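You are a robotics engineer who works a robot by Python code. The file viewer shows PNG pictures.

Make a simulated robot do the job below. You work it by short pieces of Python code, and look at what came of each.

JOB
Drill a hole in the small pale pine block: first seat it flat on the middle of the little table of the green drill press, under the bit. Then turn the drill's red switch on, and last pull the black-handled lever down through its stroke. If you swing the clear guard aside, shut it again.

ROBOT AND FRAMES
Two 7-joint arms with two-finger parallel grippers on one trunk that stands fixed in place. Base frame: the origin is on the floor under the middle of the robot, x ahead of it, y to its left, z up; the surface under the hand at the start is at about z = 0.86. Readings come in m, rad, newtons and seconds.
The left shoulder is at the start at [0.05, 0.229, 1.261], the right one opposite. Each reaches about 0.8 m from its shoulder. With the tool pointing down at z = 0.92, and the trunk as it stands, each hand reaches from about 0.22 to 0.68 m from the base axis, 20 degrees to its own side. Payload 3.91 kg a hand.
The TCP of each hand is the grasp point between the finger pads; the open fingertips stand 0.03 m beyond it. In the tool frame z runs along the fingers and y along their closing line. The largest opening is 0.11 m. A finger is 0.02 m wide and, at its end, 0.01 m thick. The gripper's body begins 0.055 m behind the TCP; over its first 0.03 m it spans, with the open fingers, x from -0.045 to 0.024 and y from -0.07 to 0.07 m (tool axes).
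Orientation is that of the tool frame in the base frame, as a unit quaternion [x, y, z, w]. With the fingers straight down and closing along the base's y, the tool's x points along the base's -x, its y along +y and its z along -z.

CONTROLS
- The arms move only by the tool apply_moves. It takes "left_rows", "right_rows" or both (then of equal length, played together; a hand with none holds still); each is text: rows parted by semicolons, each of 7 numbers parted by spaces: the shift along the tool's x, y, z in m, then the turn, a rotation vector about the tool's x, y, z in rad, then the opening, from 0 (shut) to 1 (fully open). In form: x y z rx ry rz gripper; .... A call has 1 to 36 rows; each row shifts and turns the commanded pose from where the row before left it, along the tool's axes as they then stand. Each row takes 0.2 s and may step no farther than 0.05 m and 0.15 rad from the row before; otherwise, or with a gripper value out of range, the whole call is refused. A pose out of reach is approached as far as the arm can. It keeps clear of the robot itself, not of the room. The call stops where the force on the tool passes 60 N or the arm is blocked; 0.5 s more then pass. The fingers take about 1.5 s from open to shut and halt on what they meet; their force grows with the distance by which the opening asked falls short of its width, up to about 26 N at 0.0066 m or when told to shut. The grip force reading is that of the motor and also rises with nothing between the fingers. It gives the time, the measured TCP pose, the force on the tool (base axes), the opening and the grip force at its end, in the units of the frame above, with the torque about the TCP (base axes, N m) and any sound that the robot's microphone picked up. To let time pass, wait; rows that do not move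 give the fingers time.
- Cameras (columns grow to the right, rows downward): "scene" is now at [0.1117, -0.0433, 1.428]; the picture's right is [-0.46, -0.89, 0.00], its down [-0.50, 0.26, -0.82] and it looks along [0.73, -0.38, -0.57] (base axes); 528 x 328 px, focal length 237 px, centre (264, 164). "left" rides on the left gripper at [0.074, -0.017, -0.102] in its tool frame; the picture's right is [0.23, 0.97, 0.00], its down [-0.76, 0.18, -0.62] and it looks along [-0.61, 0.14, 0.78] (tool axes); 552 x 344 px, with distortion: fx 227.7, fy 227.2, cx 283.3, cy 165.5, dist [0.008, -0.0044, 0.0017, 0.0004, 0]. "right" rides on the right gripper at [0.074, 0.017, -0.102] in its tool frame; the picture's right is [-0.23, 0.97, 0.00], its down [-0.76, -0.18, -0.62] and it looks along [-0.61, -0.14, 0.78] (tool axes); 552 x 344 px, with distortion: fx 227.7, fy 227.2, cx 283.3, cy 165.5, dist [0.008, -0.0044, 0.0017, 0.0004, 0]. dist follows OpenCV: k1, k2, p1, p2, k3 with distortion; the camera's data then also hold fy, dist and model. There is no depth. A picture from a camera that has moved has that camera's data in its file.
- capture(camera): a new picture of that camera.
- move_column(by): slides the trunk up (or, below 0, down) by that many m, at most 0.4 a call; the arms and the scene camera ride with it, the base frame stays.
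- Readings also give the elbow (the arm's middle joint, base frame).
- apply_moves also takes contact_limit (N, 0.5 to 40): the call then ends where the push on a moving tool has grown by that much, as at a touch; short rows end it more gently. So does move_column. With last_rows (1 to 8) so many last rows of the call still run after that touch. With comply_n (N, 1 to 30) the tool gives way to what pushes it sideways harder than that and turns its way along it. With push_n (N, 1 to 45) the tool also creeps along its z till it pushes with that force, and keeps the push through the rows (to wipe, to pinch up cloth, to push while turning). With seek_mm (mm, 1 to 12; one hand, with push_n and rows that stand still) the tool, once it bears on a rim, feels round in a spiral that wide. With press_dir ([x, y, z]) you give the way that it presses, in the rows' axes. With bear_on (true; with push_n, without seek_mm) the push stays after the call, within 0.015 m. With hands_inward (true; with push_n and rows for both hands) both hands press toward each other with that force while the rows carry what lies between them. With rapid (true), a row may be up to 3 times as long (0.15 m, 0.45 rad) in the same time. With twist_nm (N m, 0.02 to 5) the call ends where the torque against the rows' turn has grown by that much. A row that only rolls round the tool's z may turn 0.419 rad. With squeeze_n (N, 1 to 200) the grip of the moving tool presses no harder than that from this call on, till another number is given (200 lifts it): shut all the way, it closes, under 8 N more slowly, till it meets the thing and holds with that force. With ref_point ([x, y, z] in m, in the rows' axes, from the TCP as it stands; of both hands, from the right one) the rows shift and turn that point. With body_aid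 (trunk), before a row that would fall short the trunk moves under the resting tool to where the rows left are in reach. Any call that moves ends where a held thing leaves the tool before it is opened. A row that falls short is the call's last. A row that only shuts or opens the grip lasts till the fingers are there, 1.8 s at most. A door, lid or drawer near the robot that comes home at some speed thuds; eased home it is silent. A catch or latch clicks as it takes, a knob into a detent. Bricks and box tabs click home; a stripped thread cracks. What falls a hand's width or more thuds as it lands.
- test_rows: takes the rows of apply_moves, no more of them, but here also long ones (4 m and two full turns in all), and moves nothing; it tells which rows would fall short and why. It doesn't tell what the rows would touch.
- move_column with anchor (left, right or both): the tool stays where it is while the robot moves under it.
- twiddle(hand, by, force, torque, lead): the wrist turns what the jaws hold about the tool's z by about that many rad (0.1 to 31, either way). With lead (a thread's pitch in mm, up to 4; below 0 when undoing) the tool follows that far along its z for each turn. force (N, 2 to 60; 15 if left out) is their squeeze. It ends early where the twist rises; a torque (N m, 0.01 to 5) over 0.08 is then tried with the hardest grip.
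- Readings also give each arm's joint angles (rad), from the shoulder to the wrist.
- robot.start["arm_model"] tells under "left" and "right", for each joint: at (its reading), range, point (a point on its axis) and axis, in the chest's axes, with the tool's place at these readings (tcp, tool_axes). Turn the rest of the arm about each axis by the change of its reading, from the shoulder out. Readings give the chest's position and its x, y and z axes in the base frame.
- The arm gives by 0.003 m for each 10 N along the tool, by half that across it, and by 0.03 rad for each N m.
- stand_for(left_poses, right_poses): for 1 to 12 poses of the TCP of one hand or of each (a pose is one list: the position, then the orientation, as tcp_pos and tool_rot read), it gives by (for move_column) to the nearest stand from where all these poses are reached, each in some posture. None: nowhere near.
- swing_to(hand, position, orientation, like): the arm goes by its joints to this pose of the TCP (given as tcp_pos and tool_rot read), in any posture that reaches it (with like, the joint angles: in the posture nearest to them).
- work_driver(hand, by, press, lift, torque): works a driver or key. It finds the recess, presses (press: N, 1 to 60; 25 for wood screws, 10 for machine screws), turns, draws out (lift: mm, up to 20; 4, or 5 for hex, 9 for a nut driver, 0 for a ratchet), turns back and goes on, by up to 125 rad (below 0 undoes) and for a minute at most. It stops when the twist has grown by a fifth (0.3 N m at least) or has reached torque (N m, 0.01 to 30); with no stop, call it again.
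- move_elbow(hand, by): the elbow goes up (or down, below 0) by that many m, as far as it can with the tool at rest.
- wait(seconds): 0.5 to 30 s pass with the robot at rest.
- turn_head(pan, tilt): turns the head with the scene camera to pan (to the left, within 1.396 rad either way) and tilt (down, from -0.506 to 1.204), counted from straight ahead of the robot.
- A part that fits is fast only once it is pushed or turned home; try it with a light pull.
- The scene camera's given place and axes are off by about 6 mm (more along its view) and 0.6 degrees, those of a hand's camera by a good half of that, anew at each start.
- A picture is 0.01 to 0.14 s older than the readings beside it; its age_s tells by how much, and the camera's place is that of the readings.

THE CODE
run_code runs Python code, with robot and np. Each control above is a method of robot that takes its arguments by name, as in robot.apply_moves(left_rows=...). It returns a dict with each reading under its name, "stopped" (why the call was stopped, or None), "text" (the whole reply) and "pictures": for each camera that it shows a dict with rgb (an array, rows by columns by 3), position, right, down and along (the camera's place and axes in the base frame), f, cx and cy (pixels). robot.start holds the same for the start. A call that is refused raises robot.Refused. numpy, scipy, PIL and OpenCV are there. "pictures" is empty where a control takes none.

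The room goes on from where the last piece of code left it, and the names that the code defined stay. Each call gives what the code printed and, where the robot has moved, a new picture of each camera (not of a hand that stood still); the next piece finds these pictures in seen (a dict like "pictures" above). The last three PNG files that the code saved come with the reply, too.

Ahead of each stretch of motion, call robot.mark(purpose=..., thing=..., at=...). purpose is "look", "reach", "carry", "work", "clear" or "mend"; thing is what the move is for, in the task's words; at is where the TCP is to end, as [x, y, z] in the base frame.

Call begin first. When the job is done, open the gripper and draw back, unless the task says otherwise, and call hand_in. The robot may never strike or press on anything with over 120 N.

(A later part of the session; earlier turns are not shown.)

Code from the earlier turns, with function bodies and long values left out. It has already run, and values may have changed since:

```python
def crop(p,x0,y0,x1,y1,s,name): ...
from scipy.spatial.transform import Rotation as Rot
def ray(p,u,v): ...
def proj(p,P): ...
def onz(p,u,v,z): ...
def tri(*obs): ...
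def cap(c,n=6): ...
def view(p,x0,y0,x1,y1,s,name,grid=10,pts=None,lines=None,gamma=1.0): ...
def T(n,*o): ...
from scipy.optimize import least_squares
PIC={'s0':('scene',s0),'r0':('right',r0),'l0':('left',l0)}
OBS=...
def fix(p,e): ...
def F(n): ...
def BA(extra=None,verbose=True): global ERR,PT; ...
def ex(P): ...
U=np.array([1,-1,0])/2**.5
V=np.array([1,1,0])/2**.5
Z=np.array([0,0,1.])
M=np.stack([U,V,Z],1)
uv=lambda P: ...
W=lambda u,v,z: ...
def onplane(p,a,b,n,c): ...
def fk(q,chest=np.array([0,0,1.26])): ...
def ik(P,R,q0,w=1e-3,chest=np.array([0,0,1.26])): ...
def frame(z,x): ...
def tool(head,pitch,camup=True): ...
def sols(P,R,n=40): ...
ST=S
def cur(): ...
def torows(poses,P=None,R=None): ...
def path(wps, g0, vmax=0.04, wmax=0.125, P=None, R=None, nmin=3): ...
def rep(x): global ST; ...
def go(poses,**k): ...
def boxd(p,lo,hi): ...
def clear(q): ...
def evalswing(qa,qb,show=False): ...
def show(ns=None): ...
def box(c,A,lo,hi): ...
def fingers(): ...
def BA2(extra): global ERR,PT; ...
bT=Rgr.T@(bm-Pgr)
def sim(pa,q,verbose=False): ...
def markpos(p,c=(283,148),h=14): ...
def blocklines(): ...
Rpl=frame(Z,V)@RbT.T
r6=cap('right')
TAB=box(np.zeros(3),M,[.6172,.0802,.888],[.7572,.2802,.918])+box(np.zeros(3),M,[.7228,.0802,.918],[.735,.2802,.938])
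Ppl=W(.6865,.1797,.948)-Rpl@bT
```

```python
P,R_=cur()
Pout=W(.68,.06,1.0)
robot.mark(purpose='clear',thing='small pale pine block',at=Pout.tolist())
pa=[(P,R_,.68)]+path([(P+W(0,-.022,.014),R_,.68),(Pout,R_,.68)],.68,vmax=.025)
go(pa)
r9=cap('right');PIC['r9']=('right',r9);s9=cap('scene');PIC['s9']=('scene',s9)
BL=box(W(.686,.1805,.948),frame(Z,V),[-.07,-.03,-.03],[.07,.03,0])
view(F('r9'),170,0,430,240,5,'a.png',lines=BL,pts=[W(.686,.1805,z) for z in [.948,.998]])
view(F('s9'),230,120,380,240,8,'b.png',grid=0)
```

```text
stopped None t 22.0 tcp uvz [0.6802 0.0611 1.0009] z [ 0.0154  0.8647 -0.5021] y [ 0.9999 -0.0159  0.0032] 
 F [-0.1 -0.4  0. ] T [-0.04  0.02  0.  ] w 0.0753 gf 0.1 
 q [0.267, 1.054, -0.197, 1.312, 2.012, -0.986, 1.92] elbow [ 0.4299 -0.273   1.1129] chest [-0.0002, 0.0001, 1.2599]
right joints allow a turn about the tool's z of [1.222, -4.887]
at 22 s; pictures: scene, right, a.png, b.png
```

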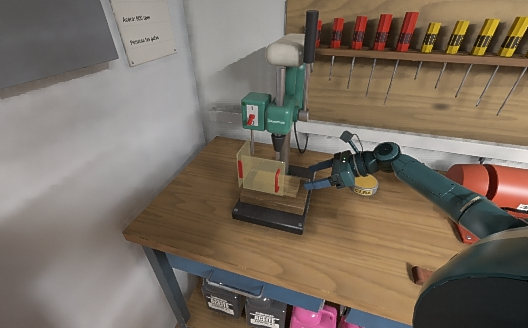

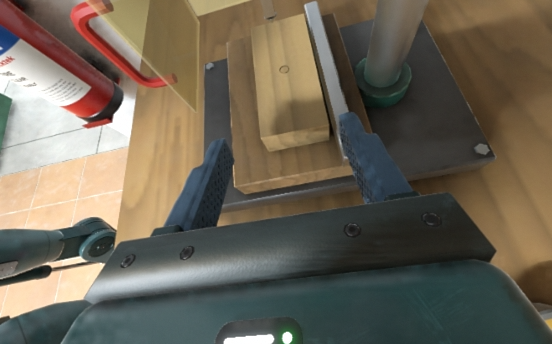

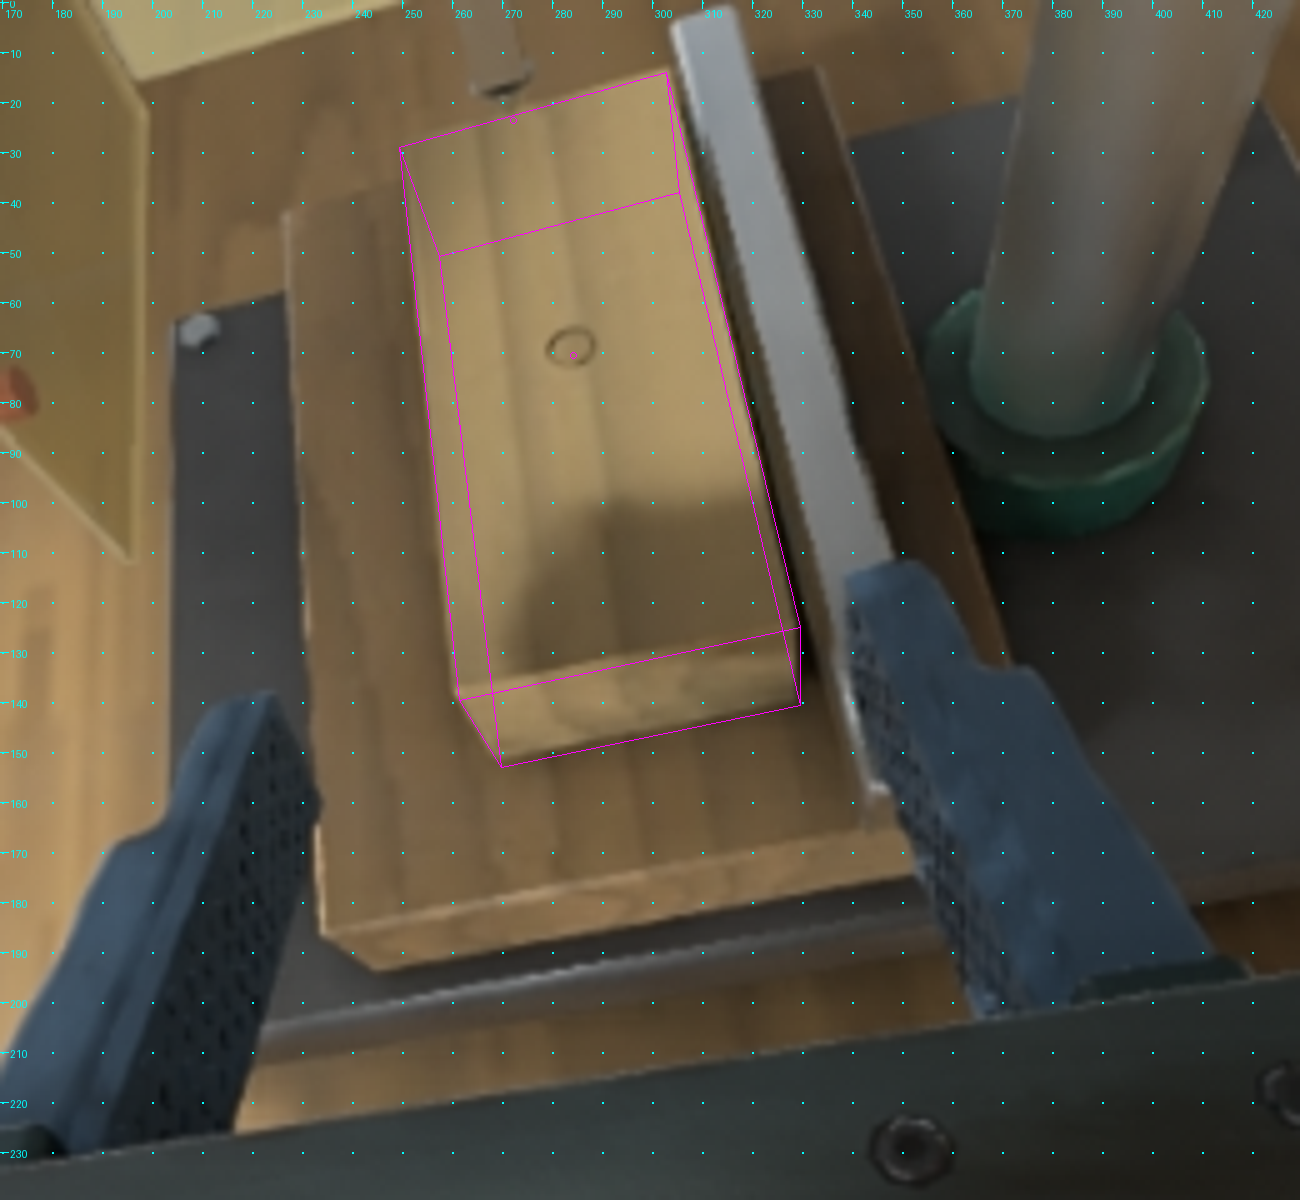

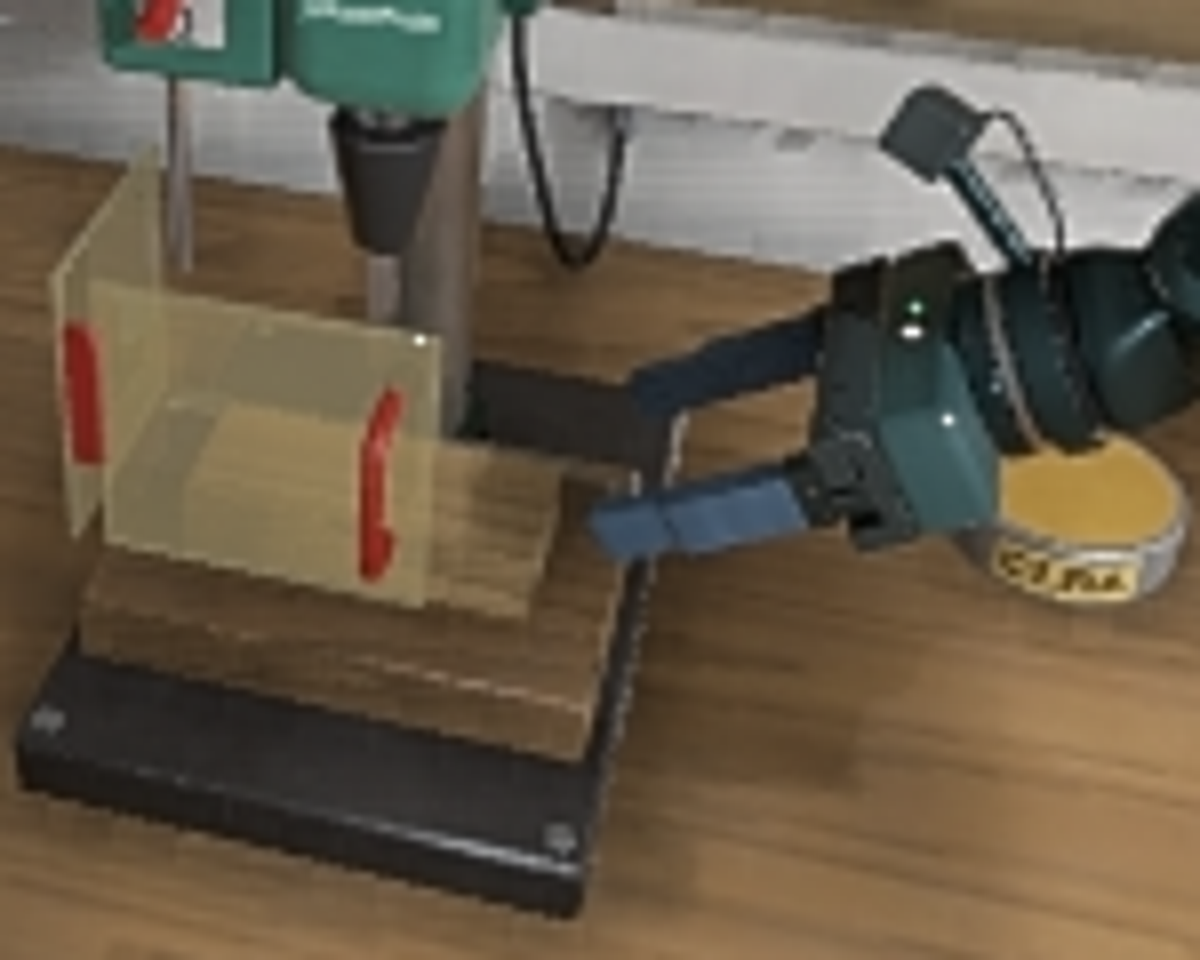

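```python
import itertools
def grid3(lo,hi,st=.01): return np.array(list(itertools.product(*[np.linspace(a,b,max(2,int((b-a)/st)+1)) for a,b in zip(lo,hi)])))
BODY=np.vstack([grid3([-.045,-.072,-.1],[.026,.072,-.055]),grid3([.06,-.002,-.13],[.1,.036,-.09]),grid3([-.04,-.04,-.23],[.04,.04,-.1],.02)])
def hand(g):
    w=g*.055;return np.vstack([BODY,grid3([-.01,w,-.055],[.01,w+.013,.03]),grid3([-.01,-w-.013,-.055],[.01,-w,.03])])
OB2={'guard':([.6,.14,.963],[.705,.275,1.078]),'ghandle':([.572,.148,.99],[.605,.161,1.062]),'head':([.652,.145,1.126],[.9,.215,1.2]),'hub':([.698,.108,1.145],[.733,.145,1.18]),'chuck':([.665,.158,1.0],[.708,.2,1.13]),'swbox':([.664,.215,1.12],[.74,.28,1.21]),'top':([.64,.135,1.29],[.92,.225,1.35]),'table':([.617,.08,.86],[.76,.28,.95]),'grinder':([.66,-.75,.86],[.82,-.29,1.075])}
def chk(pa,ob=OB2):
    C={k:9 for k in ob}
    for p,r_,g in pa:
        H=uv(p+hand(g)@r_.T)
        for k,b in ob.items(): C[k]=min(C[k],round(float(boxd(H,*b).min()),3))
    return C
Rs=tool(30,12);ds=Rs[:,2]
Psw=W(.649,.2505,1.141)-Rs@np.array([.01,0,.03]);print(uv(Psw))
Ppre=Psw-ds*.035+Z*.002
pa=path([(W(.61,.065,1.09),tool(70,24),.35),(W(.575,.14,1.15),tool(45,16),0),(Ppre,Rs,0)],.68,vmax=.03,wmax=.1)
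print(len(pa),uv(Ppre),chk(pa),chk([(Psw,Rs,0)]))
Q=sim(pa,np.array(ST['right_joint angles']));print(Q[-1],[uv(fk(q)[2][3]).round(2) for q in Q[::3]])
print(robot.test_rows(right_rows=torows(pa+[(Psw,Rs,0),(Psw+Z*.03,Rs,0)]))['text'])
```

```text
[0.6218 0.2348 1.1375]
12 [0.5921 0.2177 1.1467] {'guard': 0.036, 'ghandle': 0.046, 'head': 0.027, 'hub': 0.075, 'chuck': 0.047, 'swbox': 0.038, 'top': 0.092, 'table': 0.038, 'grinder': 0.131} {'guard': 0.027, 'ghandle': 0.043, 'head': 0.019, 'hub': 0.082, 'chuck': 0.039, 'swbox': 0.009, 'top': 0.069, 'table': 0.155, 'grinder': 0.422}
[ 0.382  -0.3315  0.1777  2.0493 -0.3318 -0.9715  3.0013] [array([ 0.43, -0.27,  1.11]), array([ 0.41, -0.33,  1.16]), array([ 0.34, -0.26,  1.02]), array([ 0.28, -0.06,  0.97]), array([0.22, 0.03, 0.99])]
right hand would fall short: row 11, 12 (row 11: the arm would meet the robot's body; short by 0.022 m and 0.07 rad; another posture of the arm reaches the last pose; with body_aid the robot looks for a place from which the rows are in reach)
at 22 s; pictures: scene
```

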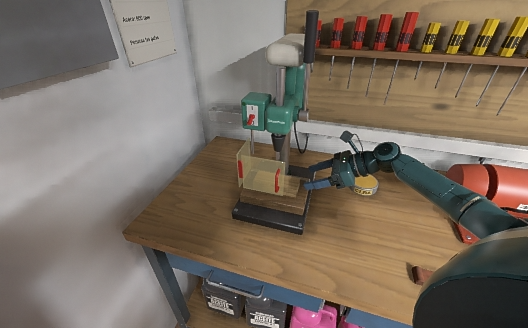

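```python
def toolr(h,p,roll=0): return tool(h,p)@Rot.from_euler('z',roll,degrees=True).as_matrix()
qc=np.array(ST['right_joint angles']);CS={}
for h,pit,ro in [(30,0,0),(40,0,0),(45,5,0),(50,0,0),(45,0,-20),(45,10,-30),(50,0,-45),(55,5,-90),(45,10,-90),(40,-5,0)]:
    Rs=toolr(h,pit,ro);ds=Rs[:,2]
    Psw=W(.648,.2505,1.131)-ds*.03;Ppre=Psw-U*.035+Z*.004-V*.01
    pa=path([(W(.60,.06,1.09),toolr(60+h/3,15+pit/2,ro*.45),.35),(W(.565,.14,1.145),toolr(h+10,pit+4,ro*.8),0),(Ppre,Rs,0)],.68,vmax=.03,wmax=.1)
    al=pa+[(Psw,Rs,0),(Psw+Z*.03,Rs,0)];Q=sim(al,qc);CS[(h,pit,ro)]=(pa,Psw,Rs)
    c=chk(al);print((h,pit,ro),len(pa),{k:c[k] for k in ['guard','ghandle','head','swbox']},Q[-1].round(2),uv(fk(Q[-1])[2][3]).round(2),'\n    ',robot.test_rows(right_rows=torows(al))['text'][:130])
```

```text
(30, 0, 0) 14 {'guard': 0.008, 'ghandle': 0.024, 'head': 0.02, 'swbox': 0.01} [ 0.41 -0.3   0.22  1.91 -0.27 -0.65  2.99] [0.23 0.03 1.  ] 
     right hand would fall short: row 11, 12, 13 (row 11: the arm would meet the robot's body; short by 0.024 m and 0.07 rad; another p
(40, 0, 0) 13 {'guard': 0.008, 'ghandle': 0.024, 'head': 0.017, 'swbox': 0.008} [ 0.37 -0.06  0.15  1.93  0.05 -0.73  3.  ] [ 0.28 -0.02  0.98] 
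     right hand would fall short: row 15 (row 15: joint 1, 5 at its end (1 is at the shoulder); short by 0.011 m and 0.017 rad; another
(45, 5, 0) 12 {'guard': 0.016, 'ghandle': 0.032, 'head': 0.012, 'swbox': 0.006} [ 0.41  0.05  0.13  1.94  0.18 -0.88  3.  ] [ 0.31 -0.04  0.98] 
     every row is in reach
(50, 0, 0) 13 {'guard': 0.008, 'ghandle': 0.024, 'head': 0.007, 'swbox': 0.006} [ 0.36  0.19  0.09  1.91  0.37 -0.71  3.  ] [ 0.33 -0.08  0.98] 
     every row is in reach
(45, 0, -20) 12 {'guard': 0.011, 'ghandle': 0.024, 'head': 0.012, 'swbox': 0.005} [ 0.35  0.22  0.01  1.92  0.13 -0.7   2.9 ] [ 0.33 -0.09  0.98] 
     every row is in reach
(45, 10, -30) 12 {'guard': 0.024, 'ghandle': 0.037, 'head': 0.01, 'swbox': 0.005} [ 0.46  0.44 -0.15  1.94  0.16 -0.95  2.97] [ 0.39 -0.12  1.02] 
     every row is in reach
(50, 0, -45) 12 {'guard': 0.0, 'ghandle': 0.004, 'head': 0.007, 'swbox': 0.004} [ 0.35  0.36 -0.03  1.91  0.28 -0.65  2.48] [ 0.36 -0.12  0.99] 
     every row is in reach
(55, 5, -90) 16 {'guard': 0.0, 'ghandle': 0.006, 'head': 0.013, 'swbox': 0.007} [ 0.42  0.62 -0.18  1.9   0.42 -0.67  1.87] [ 0.41 -0.17  1.04] 
     every row is in reach
(45, 10, -90) 16 {'guard': 0.0, 'ghandle': 0.013, 'head': 0.018, 'swbox': 0.007} [ 0.51  0.62 -0.3   1.94  0.15 -0.92  2.15] [ 0.42 -0.15  1.04] 
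     every row is in reach
(40, -5, 0) 13 {'guard': 0.0, 'ghandle': 0.013, 'head': 0.017, 'swbox': 0.007} [ 0.34 -0.06  0.15  1.9   0.08 -0.58  2.97] [ 0.27 -0.03  0.97] 
     every row is in reach
at 22 s; pictures: scene
```

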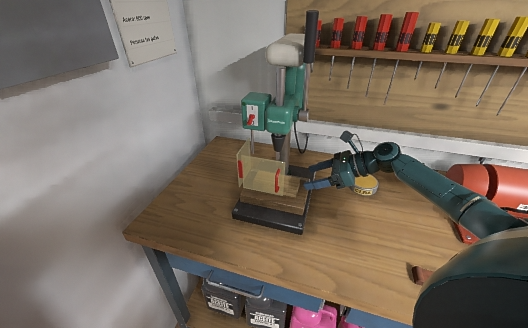

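```python
h,pit,ro=40,12,-40
Rs=toolr(h,pit,ro);ds=Rs[:,2]
Psw=W(.647,.2505,1.129)-ds*.03;Ppre=Psw-U*.035+Z*.006-V*.012
pa=path([(W(.60,.06,1.09),toolr(60+h/3,15+pit/2,ro*.45),.35),(W(.568,.14,1.145),toolr(h+10,pit+4,ro*.8),0),(Ppre,Rs,0)],.68,vmax=.028,wmax=.09)
al=pa+[(Psw,Rs,0),(Psw+Z*.03,Rs,0)];Q=sim(al,qc);c=chk(al);t=robot.test_rows(right_rows=torows(al))['text']
print(len(pa),chk(pa),c,Q[-1],t)
if t=='every row is in reach' and min(chk(pa).values())>.02:
    robot.mark(purpose='reach',thing="drill's red switch",at=Psw.tolist())
    go(pa)
    r10=cap('right');PIC['r10']=('right',r10);s10=cap('scene');PIC['s10']=('scene',s10)
    view(F('r10'),150,0,450,240,4,'a.png',pts=[PT['swT'],PT['swB']],lines=fingers())
    view(F('s10'),200,70,330,180,9,'b.png',grid=0,pts=[PT['swT'],PT['swB']])
```

```text
13 {'guard': 0.041, 'ghandle': 0.049, 'head': 0.031, 'hub': 0.077, 'chuck': 0.05, 'swbox': 0.041, 'top': 0.092, 'table': 0.035, 'grinder': 0.131} {'guard': 0.027, 'ghandle': 0.037, 'head': 0.014, 'hub': 0.059, 'chuck': 0.034, 'swbox': 0.006, 'top': 0.053, 'table': 0.035, 'grinder': 0.131} [ 0.5063  0.4712 -0.2456  1.9491  0.0367 -1.05    2.9577] every row is in reach
stopped None t 25.3 tcp uvz [0.5898 0.2181 1.1399] z [ 0.7466  0.6323 -0.2068] y [ 0.5953 -0.496   0.6322] 
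 F [ 0.2  0.2 -1. ] T [-0.02  0.01  0.01] w 0.0 gf 19.9 
 q [0.333, 0.276, -0.115, 2.07, -0.042, -1.044, 2.775] elbow [ 0.3381 -0.101   0.981 ] chest [-0.0, 0.0001, 1.2596]
right joints allow a turn about the tool's z of [0.698, -6.283]
at 25 s; pictures: scene, right, a.png, b.png
```

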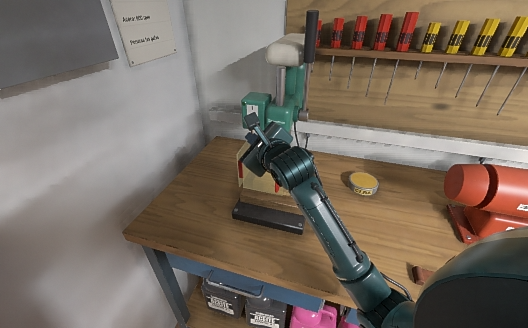

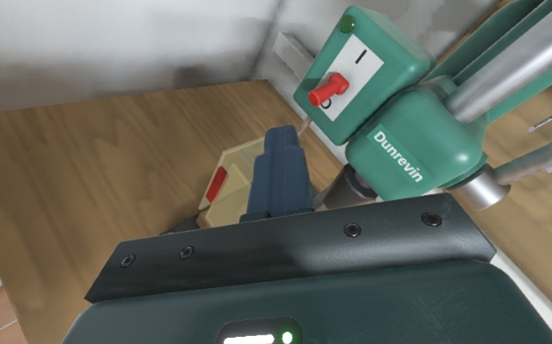

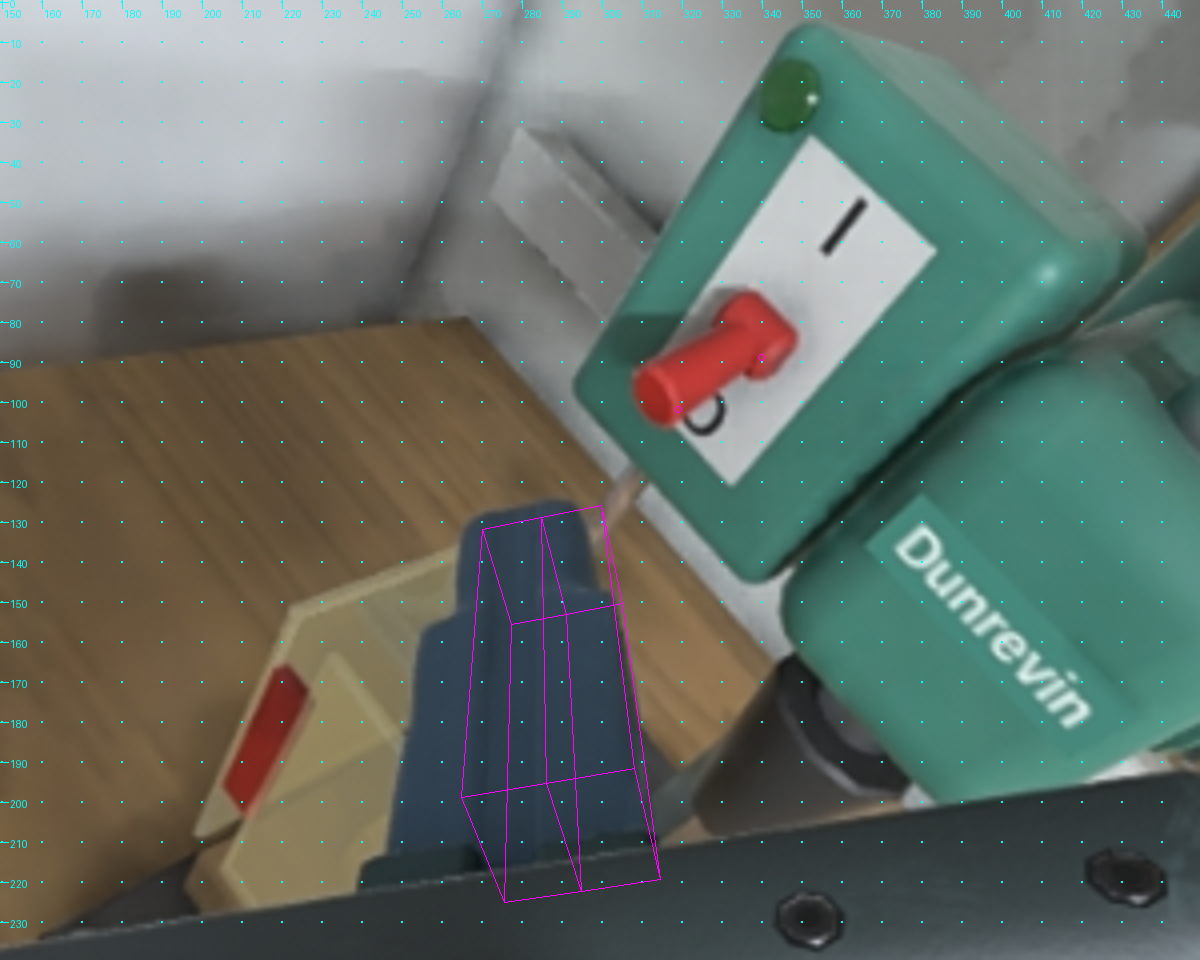

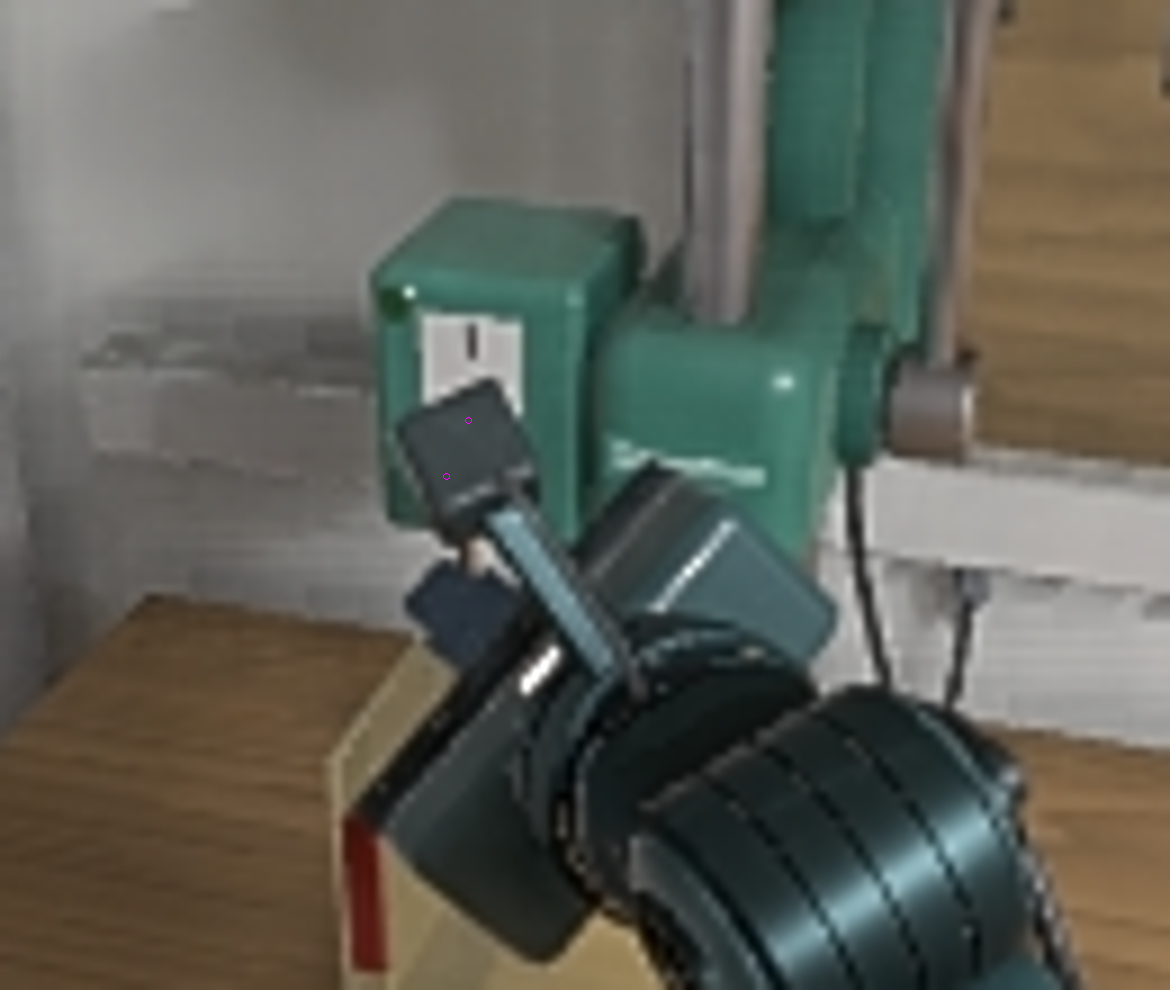

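```python
x=robot.capture(camera='right');print([k for k in x]);print(x['text'][:600])
P,R_=cur();print(R_.T@(r10['position']-P))
OBS['swT']['r10']=(315,97.5);OBS['swB']['r10']=(338.5,83)
OBS['labTL']={'r10':(352,33),'s0':(246,104.2)}
OBS['labTR']={'r10':(383.7,62),'s0':(257.6,105.3)}
OBS['labBR']={'r10':(332.3,121),'s0':(257.5,125.6),'r0':(370.5,170)}
OBS['I']={'r10':(360.5,56),'s0':(251.8,107.5),'r0':(381.5,186.3)}
OBS['lamp']={'r10':(347,23.5),'s0':(243.2,103.2),'r0':(389.8,192.3)}
BA2(ex);show(['swT','swB','labTL','labTR','labBR','I','lamp','hub','sFR','sFL'])
r=F('r10')
view(r,400,0,552,230,5,'a.png',pts=[PT['hub']],lines=box(np.zeros(3),M,*OB2['head']))
for q in [(497,176),(548,155)]: print(uv(onplane(r,*q,V,.118)))
```

```text
['stopped', 'text', 'taken', 'pictures']
taken
[ 0.0761  0.0147 -0.102 ]
scene [0.4113 4.2134 5.4793] [-0.4205  0.4144 -0.0525]
right [-1.2984 -5.2812 -4.3875] [-0.0874  0.428   0.148 ]
left [1.1579 2.065  0.916 ] [-0.4352  0.2218 -0.1315]
swT [0.6422 0.2511 1.1541] {'s0': [-0.3, 0.4], 'r0': [0.5, 0.7], 'r10': [0.1, 0.2]}
swB [0.6634 0.2507 1.1646] {'s0': [-0.1, -0.4], 'r0': [0.7, 1.0], 'r10': [-0.0, 0.4]}
labTL [0.6656 0.2659 1.1942] {'r10': [0.0, 0.0], 's0': [-0.1, 0.0]}
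labTR [0.6715 0.2371 1.1931] {'r10': [0.1, 0.1], 's0': [-0.4, -0.2]}
labBR [0.6684 0.2361 1.1366] {'r10': [0.0, 0.4], 's0': [-0.1, -0.1], 'r0': [0.4, 1.1]}
I [0.6679 0.2515 1.1869] {'r10': [0.1, 0.4], 's0': [-0.3, -0.3], 'r0': [0.7, 0.8]}
lamp [0.6665 0.2733 1.196 ] {'r10': [0.0, 0.2], 's0': [0.1, -0.1], 'r0': [0.7, 0.6]}
hub [0.7154 0.1182 1.1624] {'s0': [0.4, 0.3], 'r0': [0.1, -0.0], 'l0': [0.0, 0.3]}
sFR [0.5785 0.0822 0.8905] {'s0': [0.2, 0.1], 'r0': [0.1, 0.2], 'l0': [0.3, -0.2], 'r1': [0.7, 0.2], 'r2': [-0.4, 0.1], 'r5': [0.6, -0.1]}
sFL [0.5787 0.2785 0.8901] {'s0': [0.4, -0.0], 'l0': [0.2, 0.3], 'r5': [-0.2, 0.0]}
[0.7338 0.118  1.175 ]
[0.7285 0.118  1.2074]
at 25 s; pictures: a.png
```

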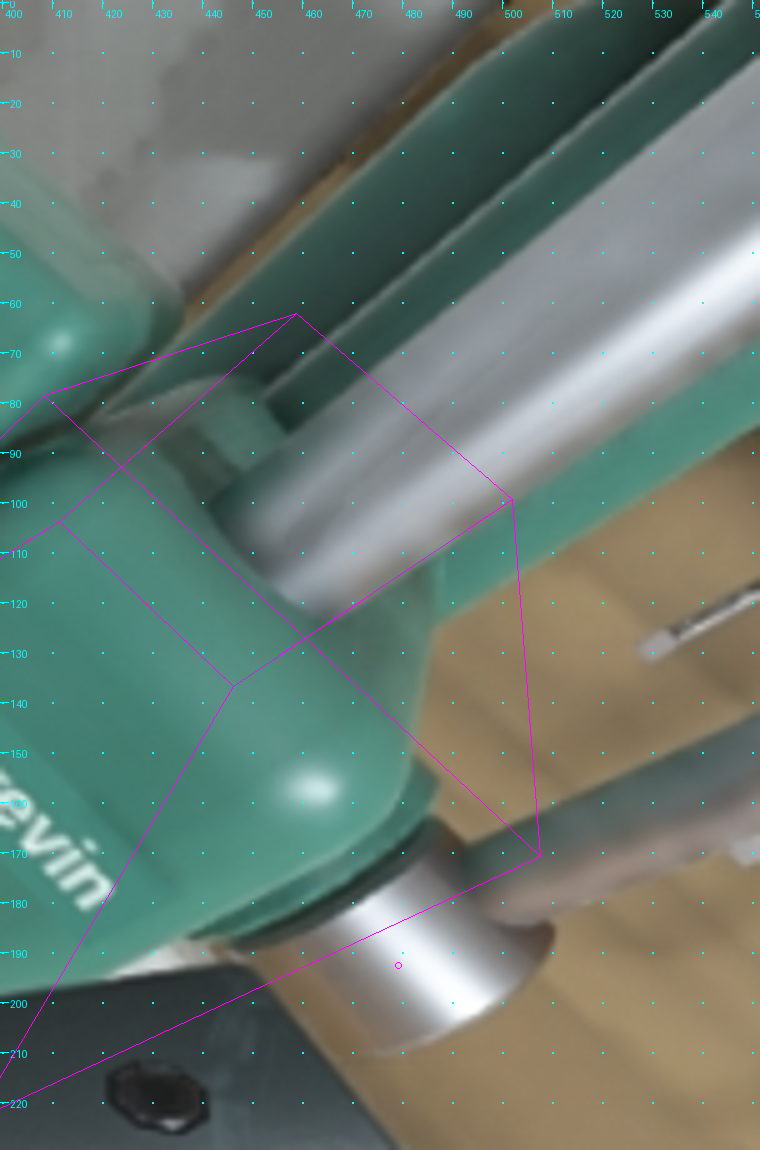

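```python
Psw=W(.6465,.253,1.129)-ds*.03
go(path([(Psw,Rs,0)],0,vmax=.015))
r11=cap('right');PIC['r11']=('right',r11)
view(F('r11'),150,0,450,240,4,'a.png',pts=[PT['swT'],PT['swB']],lines=fingers())
P,R_=cur();print('tip',uv(P+R_[:,2]*.03))
if ST['stopped'] is None and np.linalg.norm(ST['right_ft_force'])<2.5 and np.linalg.norm(P-Psw)<.004:
    robot.mark(purpose='work',thing="drill's red switch",at=(Psw+Z*.025).tolist())
    x=go([(Psw+Z*z,Rs,0) for z in [.005,.01,.014,.018,.022,.025]],contact_limit=12);print(x['text'][-400:])
    r12=cap('right');PIC['r12']=('right',r12)
    view(F('r12'),150,0,450,240,4,'b.png',pts=[PT['swT'],PT['swB']])
```

```text
stopped None t 26.6 tcp uvz [0.6231 0.2333 1.1356] z [ 0.7495  0.6275 -0.2109] y [ 0.5954 -0.4996  0.6292] 
 F [ 0.1 -0.1 -0.4] T [-0.    0.01 -0.01] w 0.0 gf 20.5 
 q [0.403, 0.169, -0.028, 1.925, -0.016, -0.976, 2.623] elbow [ 0.3328 -0.0668  0.9877] chest [-0.0004, -0.0001, 1.2594]
right joints allow a turn about the tool's z of [1.047, -6.283]
tip [0.6456 0.2522 1.1293]
stopped None t 28.3 tcp uvz [0.6228 0.2341 1.1614] z [ 0.7495  0.6275 -0.2109] y [ 0.5954 -0.4996  0.6292] 
 F [0.2 0.2 0.5] T [-0.01 -0.03  0.01] w 0.0 gf 20.4 
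 q [0.461, 0.168, -0.024, 1.941, -0.003, -1.047, 2.608] elbow [ 0.3407 -0.0549  0.9969] chest [-0.0004, -0.0001, 1.2594]
right joints allow a turn about the tool's z of [1.047, -6.283]
heard click
.0
right_grip_force: 20.4
right_joint angles: [0.461, 0.168, -0.024, 1.941, -0.003, -1.047, 2.608]
right_elbow: [0.2021, -0.2797, 0.9969]
right joints allow a turn about the tool's z of: [1.047, -6.283]
trunk travel left (down, up): [-0.481, 0.022]
chest position: [-0.0004, -0.0001, 1.2594]
chest axes: [[1.0, 0.0, 0.0], [0.0, 1.0, 0.0], [0.0, 0.0, 1.0]]
head pan, tilt: [-0.483, 0.606]
heard: click
at 28 s; pictures: scene, right, a.png, b.png
```

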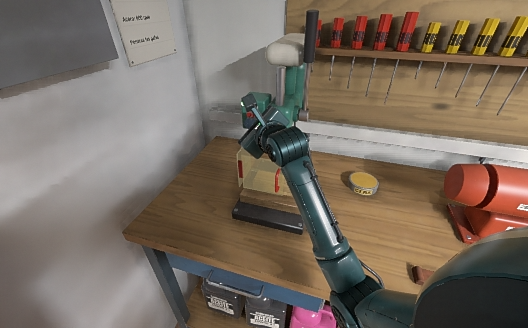

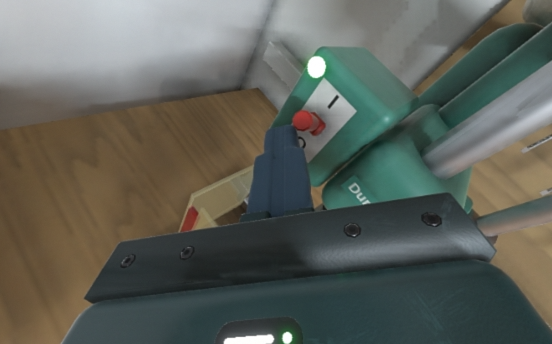

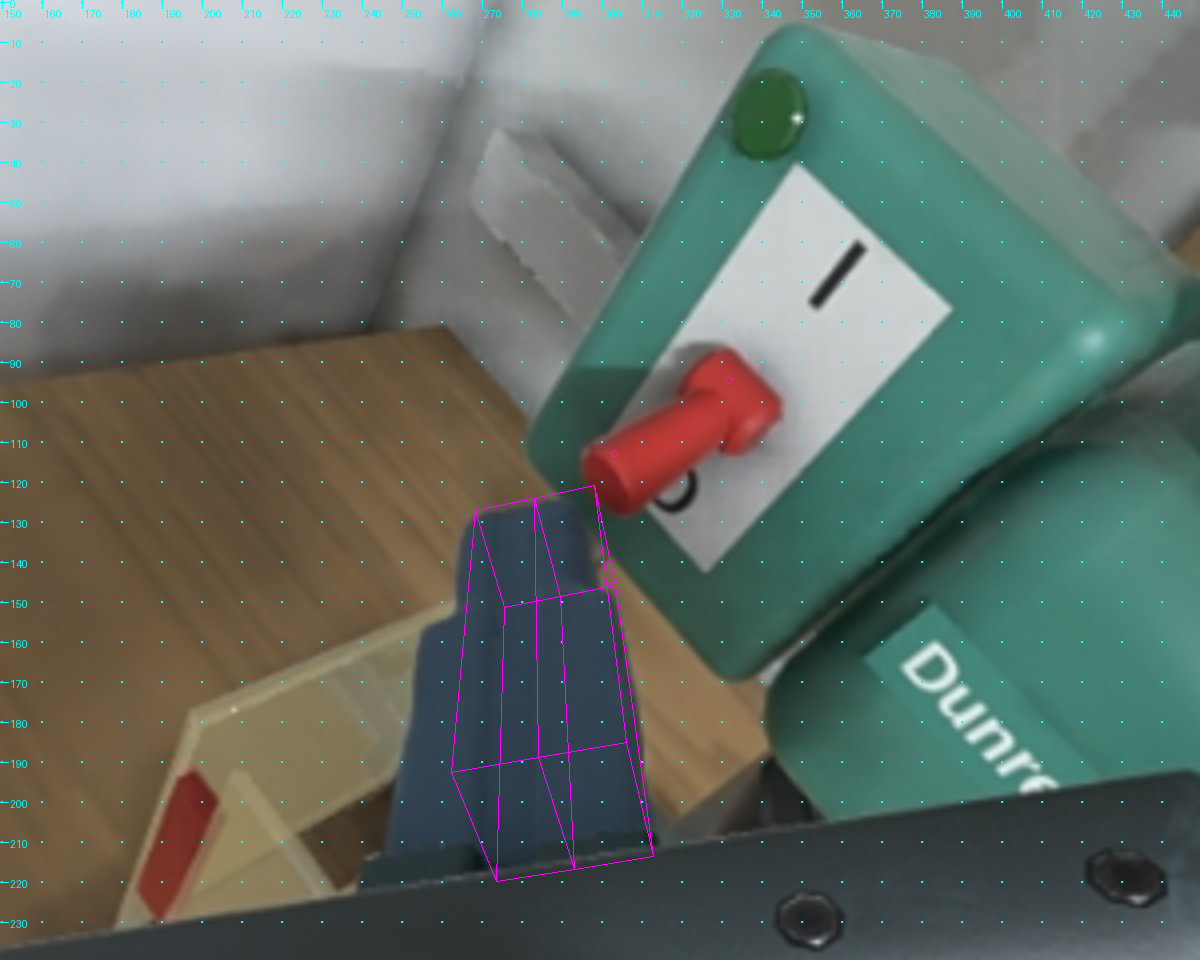

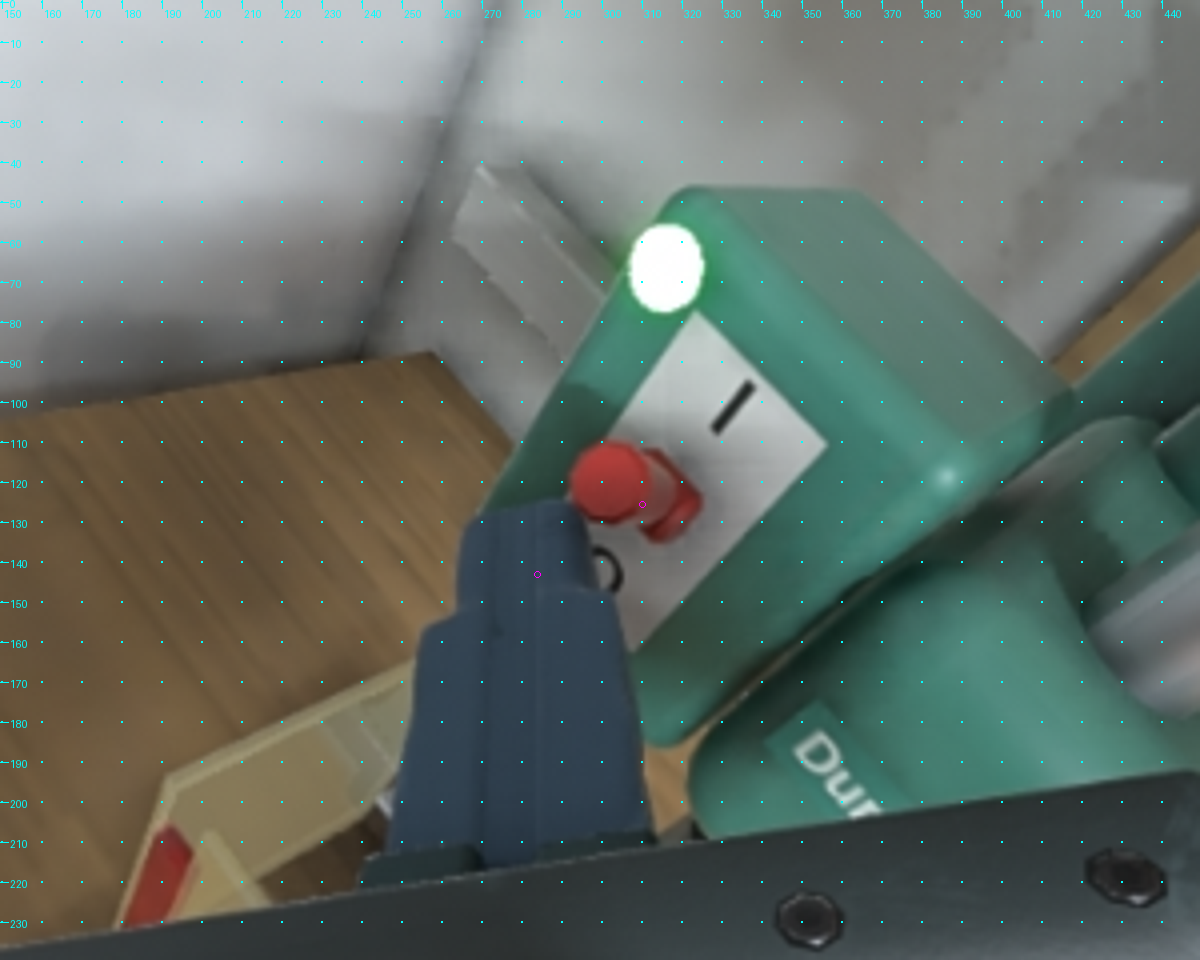

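```python
LO=[('s0',311.8,11),('s0',308.3,61.5),('s0',305,109),('r0',324.5,177),('r0',337,206),('l0',58,152.5),('l0',20,183),('r10',497,176),('r10',548,155),('r12',490,225),('r12',548,211)]
def levfit(LO,zc=1.1625):
    def f(x):
        o=W(x[0],x[1],zc);d=Z*np.cos(x[2])-U*np.sin(x[2]);r=[]
        for k,a,b in LO:
            c,e=ray(F(k),a,b);n=np.cross(d,e);n/=np.linalg.norm(n);r.append(n@(c-o))
        return np.array(r)*1000
    s=least_squares(f,[.72,.118,.15],x_scale=[.01,.01,.1]);print(s.x,np.degrees(s.x[2]),s.fun.round(1));return s.x
lv=levfit(LO)
def levlines(lv,zc=1.1625,ang=None):
    a=lv[2] if ang is None else ang
    o=W(lv[0],lv[1],zc);d=Z*np.cos(a)-U*np.sin(a);n=np.cross(V,d);th=np.linspace(0,2*np.pi,25)
    L=[[o,o+d*.24]]
    for rr in [.14,.24]: L.append([o+d*rr+.012*(V*np.cos(t)+n*np.sin(t)) for t in th])
    for vv in [-.011,.011]: L.append([o+V*vv+.015*(U*np.cos(t)+Z*np.sin(t)) for t in th])
    return L
COV=box(np.zeros(3),M,[.655,.138,1.295],[.92,.222,1.34])
view(F('s0'),240,0,340,135,8,'a.png',lines=levlines(lv)+COV)
view(F('l0'),0,120,120,270,7,'b.png',lines=levlines(lv)+COV)
view(F('r10'),430,120,552,230,8,'c.png',lines=levlines(lv))
```

```text
[0.7235 0.1205 0.1666] 9.546661635135672 [ 2.1  0.6 -1.4  0.3 -1.  -1.6  0.4  1.6  1.7 -1.4 -1.8]
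at 28 s; pictures: a.png, b.png, c.png
```

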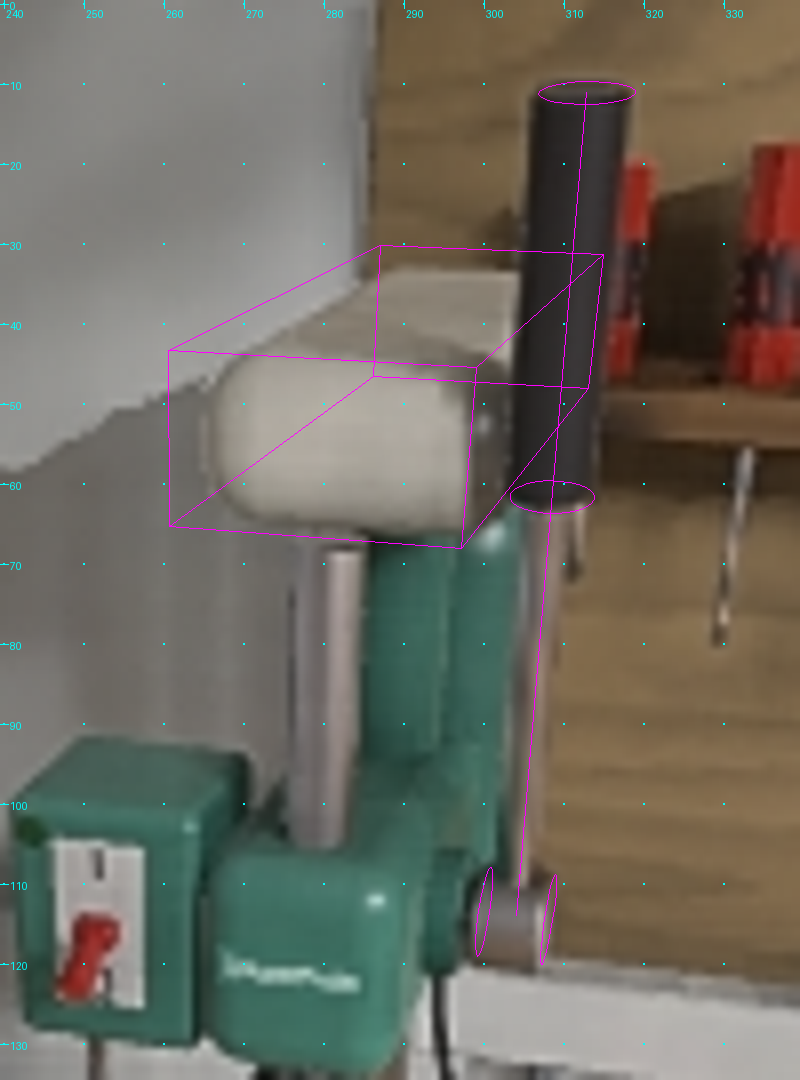

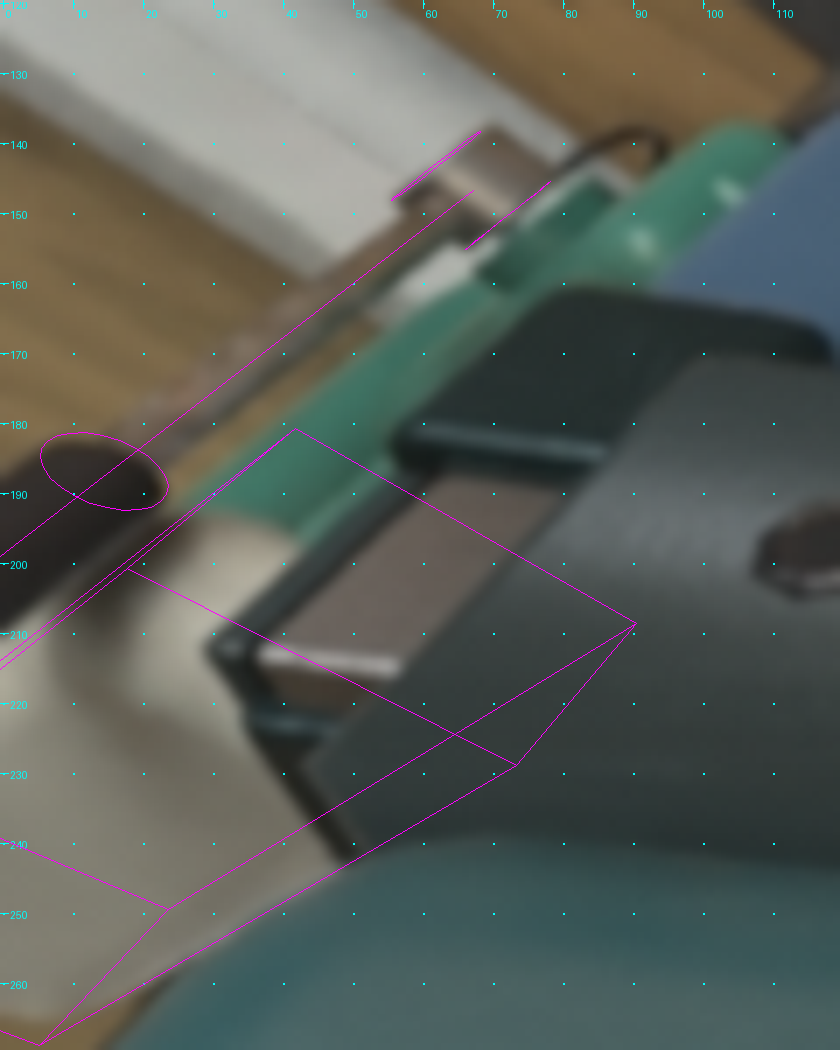

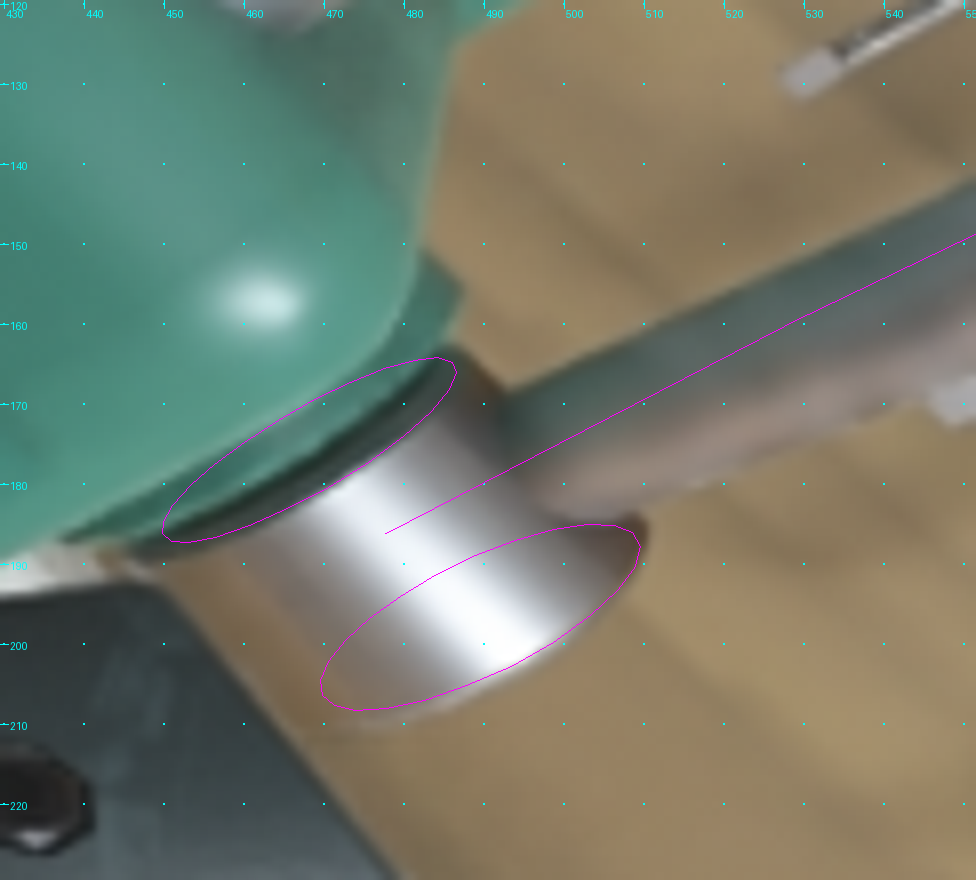

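```python
PIV=np.array([.722,.121,1.162]);A0=10.;RG=.21
def lev(a,dv=-.014,h=90,rg=None):
    Rr=Rot.from_rotvec(-V*np.radians(a)).as_matrix();R_=Rr@tool(h,0)
    return W(*PIV)+Rr@Z*(rg or RG)+R_[:,2]*dv,R_
OB3=dict(OB2);OB3['top']=([.65,.138,1.29],[.92,.225,1.342]);OB3['rod']=([.692,.114,1.16],[.728,.128,1.3]);OB3['handle']=([.668,.108,1.298],[.71,.134,1.402]);OB3['toggle']=([.638,.245,1.168],[.668,.257,1.183])
qc=np.array(ST['right_joint angles']);P,R_=cur()
for h in [90,80]:
    Pp,Rl=lev(A0,-.075,h)
    pa=path([(P-ds*.035-U*.008,R_,0),(W(.59,.08,1.27),toolr(65,5,-30),.4),(Pp,Rl,.55)],0,vmax=.03,wmax=.09)
    st=[(*lev(a,h=h),.2) for a in range(10,140,8)]
    Q=sim(pa+st,qc);print(h,len(pa),chk(pa[1:],OB3),'\n',chk(st,OB3));print(np.hstack([Q,[uv(fk(q)[2][3]) for q in Q]])[::3].round(2))
    print(robot.test_rows(right_rows=torows(pa+st))['text'])
```

```text
90 15 {'guard': 0.066, 'ghandle': 0.066, 'head': 0.027, 'hub': 0.077, 'chuck': 0.056, 'swbox': 0.038, 'top': 0.041, 'table': 0.177, 'grinder': 0.262, 'rod': 0.051, 'handle': 0.03, 'toggle': 0.02} 
 {'guard': 0.003, 'ghandle': 0.011, 'head': 0.121, 'hub': 0.146, 'chuck': 0.063, 'swbox': 0.147, 'top': 0.007, 'table': 0.028, 'grinder': 0.168, 'rod': 0.059, 'handle': 0.0, 'toggle': 0.157}
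[[ 0.46  0.17 -0.02  1.94 -0.   -1.05  2.61  0.34 -0.05  1.  ]
 [ 0.37  0.21  0.02  2.15  0.1  -1.14  2.59  0.33 -0.08  0.98]
 [ 0.32  0.43  0.36  2.24  0.77 -1.22  2.47  0.37 -0.15  1.  ]
 [ 0.44  0.56  0.56  2.11  1.23 -1.36  2.42  0.41 -0.16  1.03]
 [ 0.7   0.68  0.53  1.73  1.51 -1.49  2.39  0.46 -0.15  1.09]
 [ 0.95  0.73  0.42  1.35  1.61 -1.58  2.3   0.49 -0.14  1.14]
 [ 0.82  0.6   0.4   1.65  1.53 -1.47  2.17  0.46 -0.11  1.1 ]
 [ 0.54  0.48  0.5   1.98  1.52 -1.43  1.82  0.41 -0.13  1.04]
 [ 0.27  0.33  0.57  2.14  1.51 -1.39  1.27  0.34 -0.14  0.98]
 [ 0.08  0.19  0.59  2.08  1.54 -1.36  0.56  0.28 -0.15  0.96]
 [ 0.06  0.16  0.59  1.81  1.59 -1.37 -0.17  0.26 -0.14  0.96]]
every row is in reach
80 14 {'guard': 0.066, 'ghandle': 0.066, 'head': 0.026, 'hub': 0.077, 'chuck': 0.056, 'swbox': 0.038, 'top': 0.04, 'table': 0.177, 'grinder': 0.261, 'rod': 0.054, 'handle': 0.032, 'toggle': 0.02} 
 {'guard': 0.0, 'ghandle': 0.007, 'head': 0.121, 'hub': 0.146, 'chuck': 0.064, 'swbox': 0.146, 'top': 0.007, 'table': 0.014, 'grinder': 0.171, 'rod': 0.059, 'handle': 0.0, 'toggle': 0.155}
[[ 0.46  0.17 -0.02  1.94 -0.   -1.05  2.61  0.34 -0.05  1.  ]
 [ 0.37  0.21  0.02  2.14  0.1  -1.14  2.59  0.33 -0.08  0.98]
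 [ 0.32  0.43  0.35  2.24  0.75 -1.22  2.47  0.37 -0.15  1.  ]
 [ 0.43  0.55  0.56  2.13  1.21 -1.34  2.44  0.41 -0.16  1.03]
 [ 0.7   0.66  0.54  1.76  1.44 -1.43  2.46  0.46 -0.15  1.09]
 [ 0.91  0.61  0.36  1.53  1.39 -1.36  2.42  0.47 -0.11  1.12]
 [ 0.63  0.51  0.47  1.91  1.41 -1.3   2.13  0.43 -0.12  1.06]
 [ 0.35  0.35  0.56  2.13  1.48 -1.25  1.61  0.36 -0.13  1.  ]
 [ 0.14  0.17  0.6   2.13  1.61 -1.27  0.9   0.29 -0.13  0.96]
 [ 0.08  0.1   0.62  1.91  1.71 -1.38  0.16  0.26 -0.13  0.96]
 [ 0.17  0.17  0.62  1.53  1.73 -1.51 -0.52  0.29 -0.12  0.96]]
every row is in reach
at 28 s; pictures: scene
```

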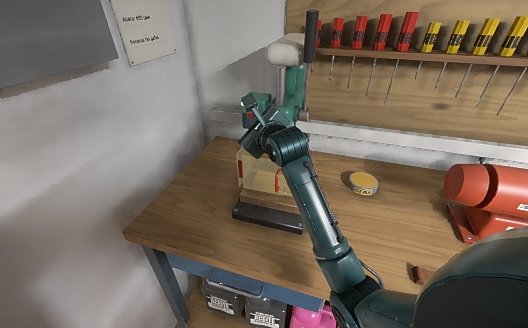

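```python
Pp,Rl=lev(A0,-.075)
pa=path([(P-ds*.035-U*.008,R_,0),(W(.59,.08,1.27),toolr(65,5,-30),.4),(Pp,Rl,.55)],0,vmax=.03,wmax=.09)
robot.mark(purpose='reach',thing='black-handled lever',at=lev(A0)[0].tolist())
go(pa)
r13=cap('right');PIC['r13']=('right',r13);s13=cap('scene');PIC['s13']=('scene',s13)
view(F('r13'),150,0,450,240,4,'a.png',lines=levlines([.722,.121,np.radians(10)],1.162)+fingers())
view(F('s13'),220,0,400,240,5,'b.png',grid=0)
```

```text
stopped None t 31.8 tcp uvz [0.6865 0.0457 1.3685] z [-0.003   1.      0.0031] y [0.9837 0.0024 0.1797] 
 F [ 0.2  0.1 -1.1] T [-0.    0.01 -0.01] w 0.061 gf 0.0 
 q [0.922, 0.773, 0.384, 1.354, 1.676, -1.529, 2.293] elbow [ 0.4847 -0.1533  1.1439] chest [-0.0005, -0.0001, 1.2595]
right joints allow a turn about the tool's z of [0.698, -5.236]
at 32 s; pictures: scene, right, a.png, b.png
```

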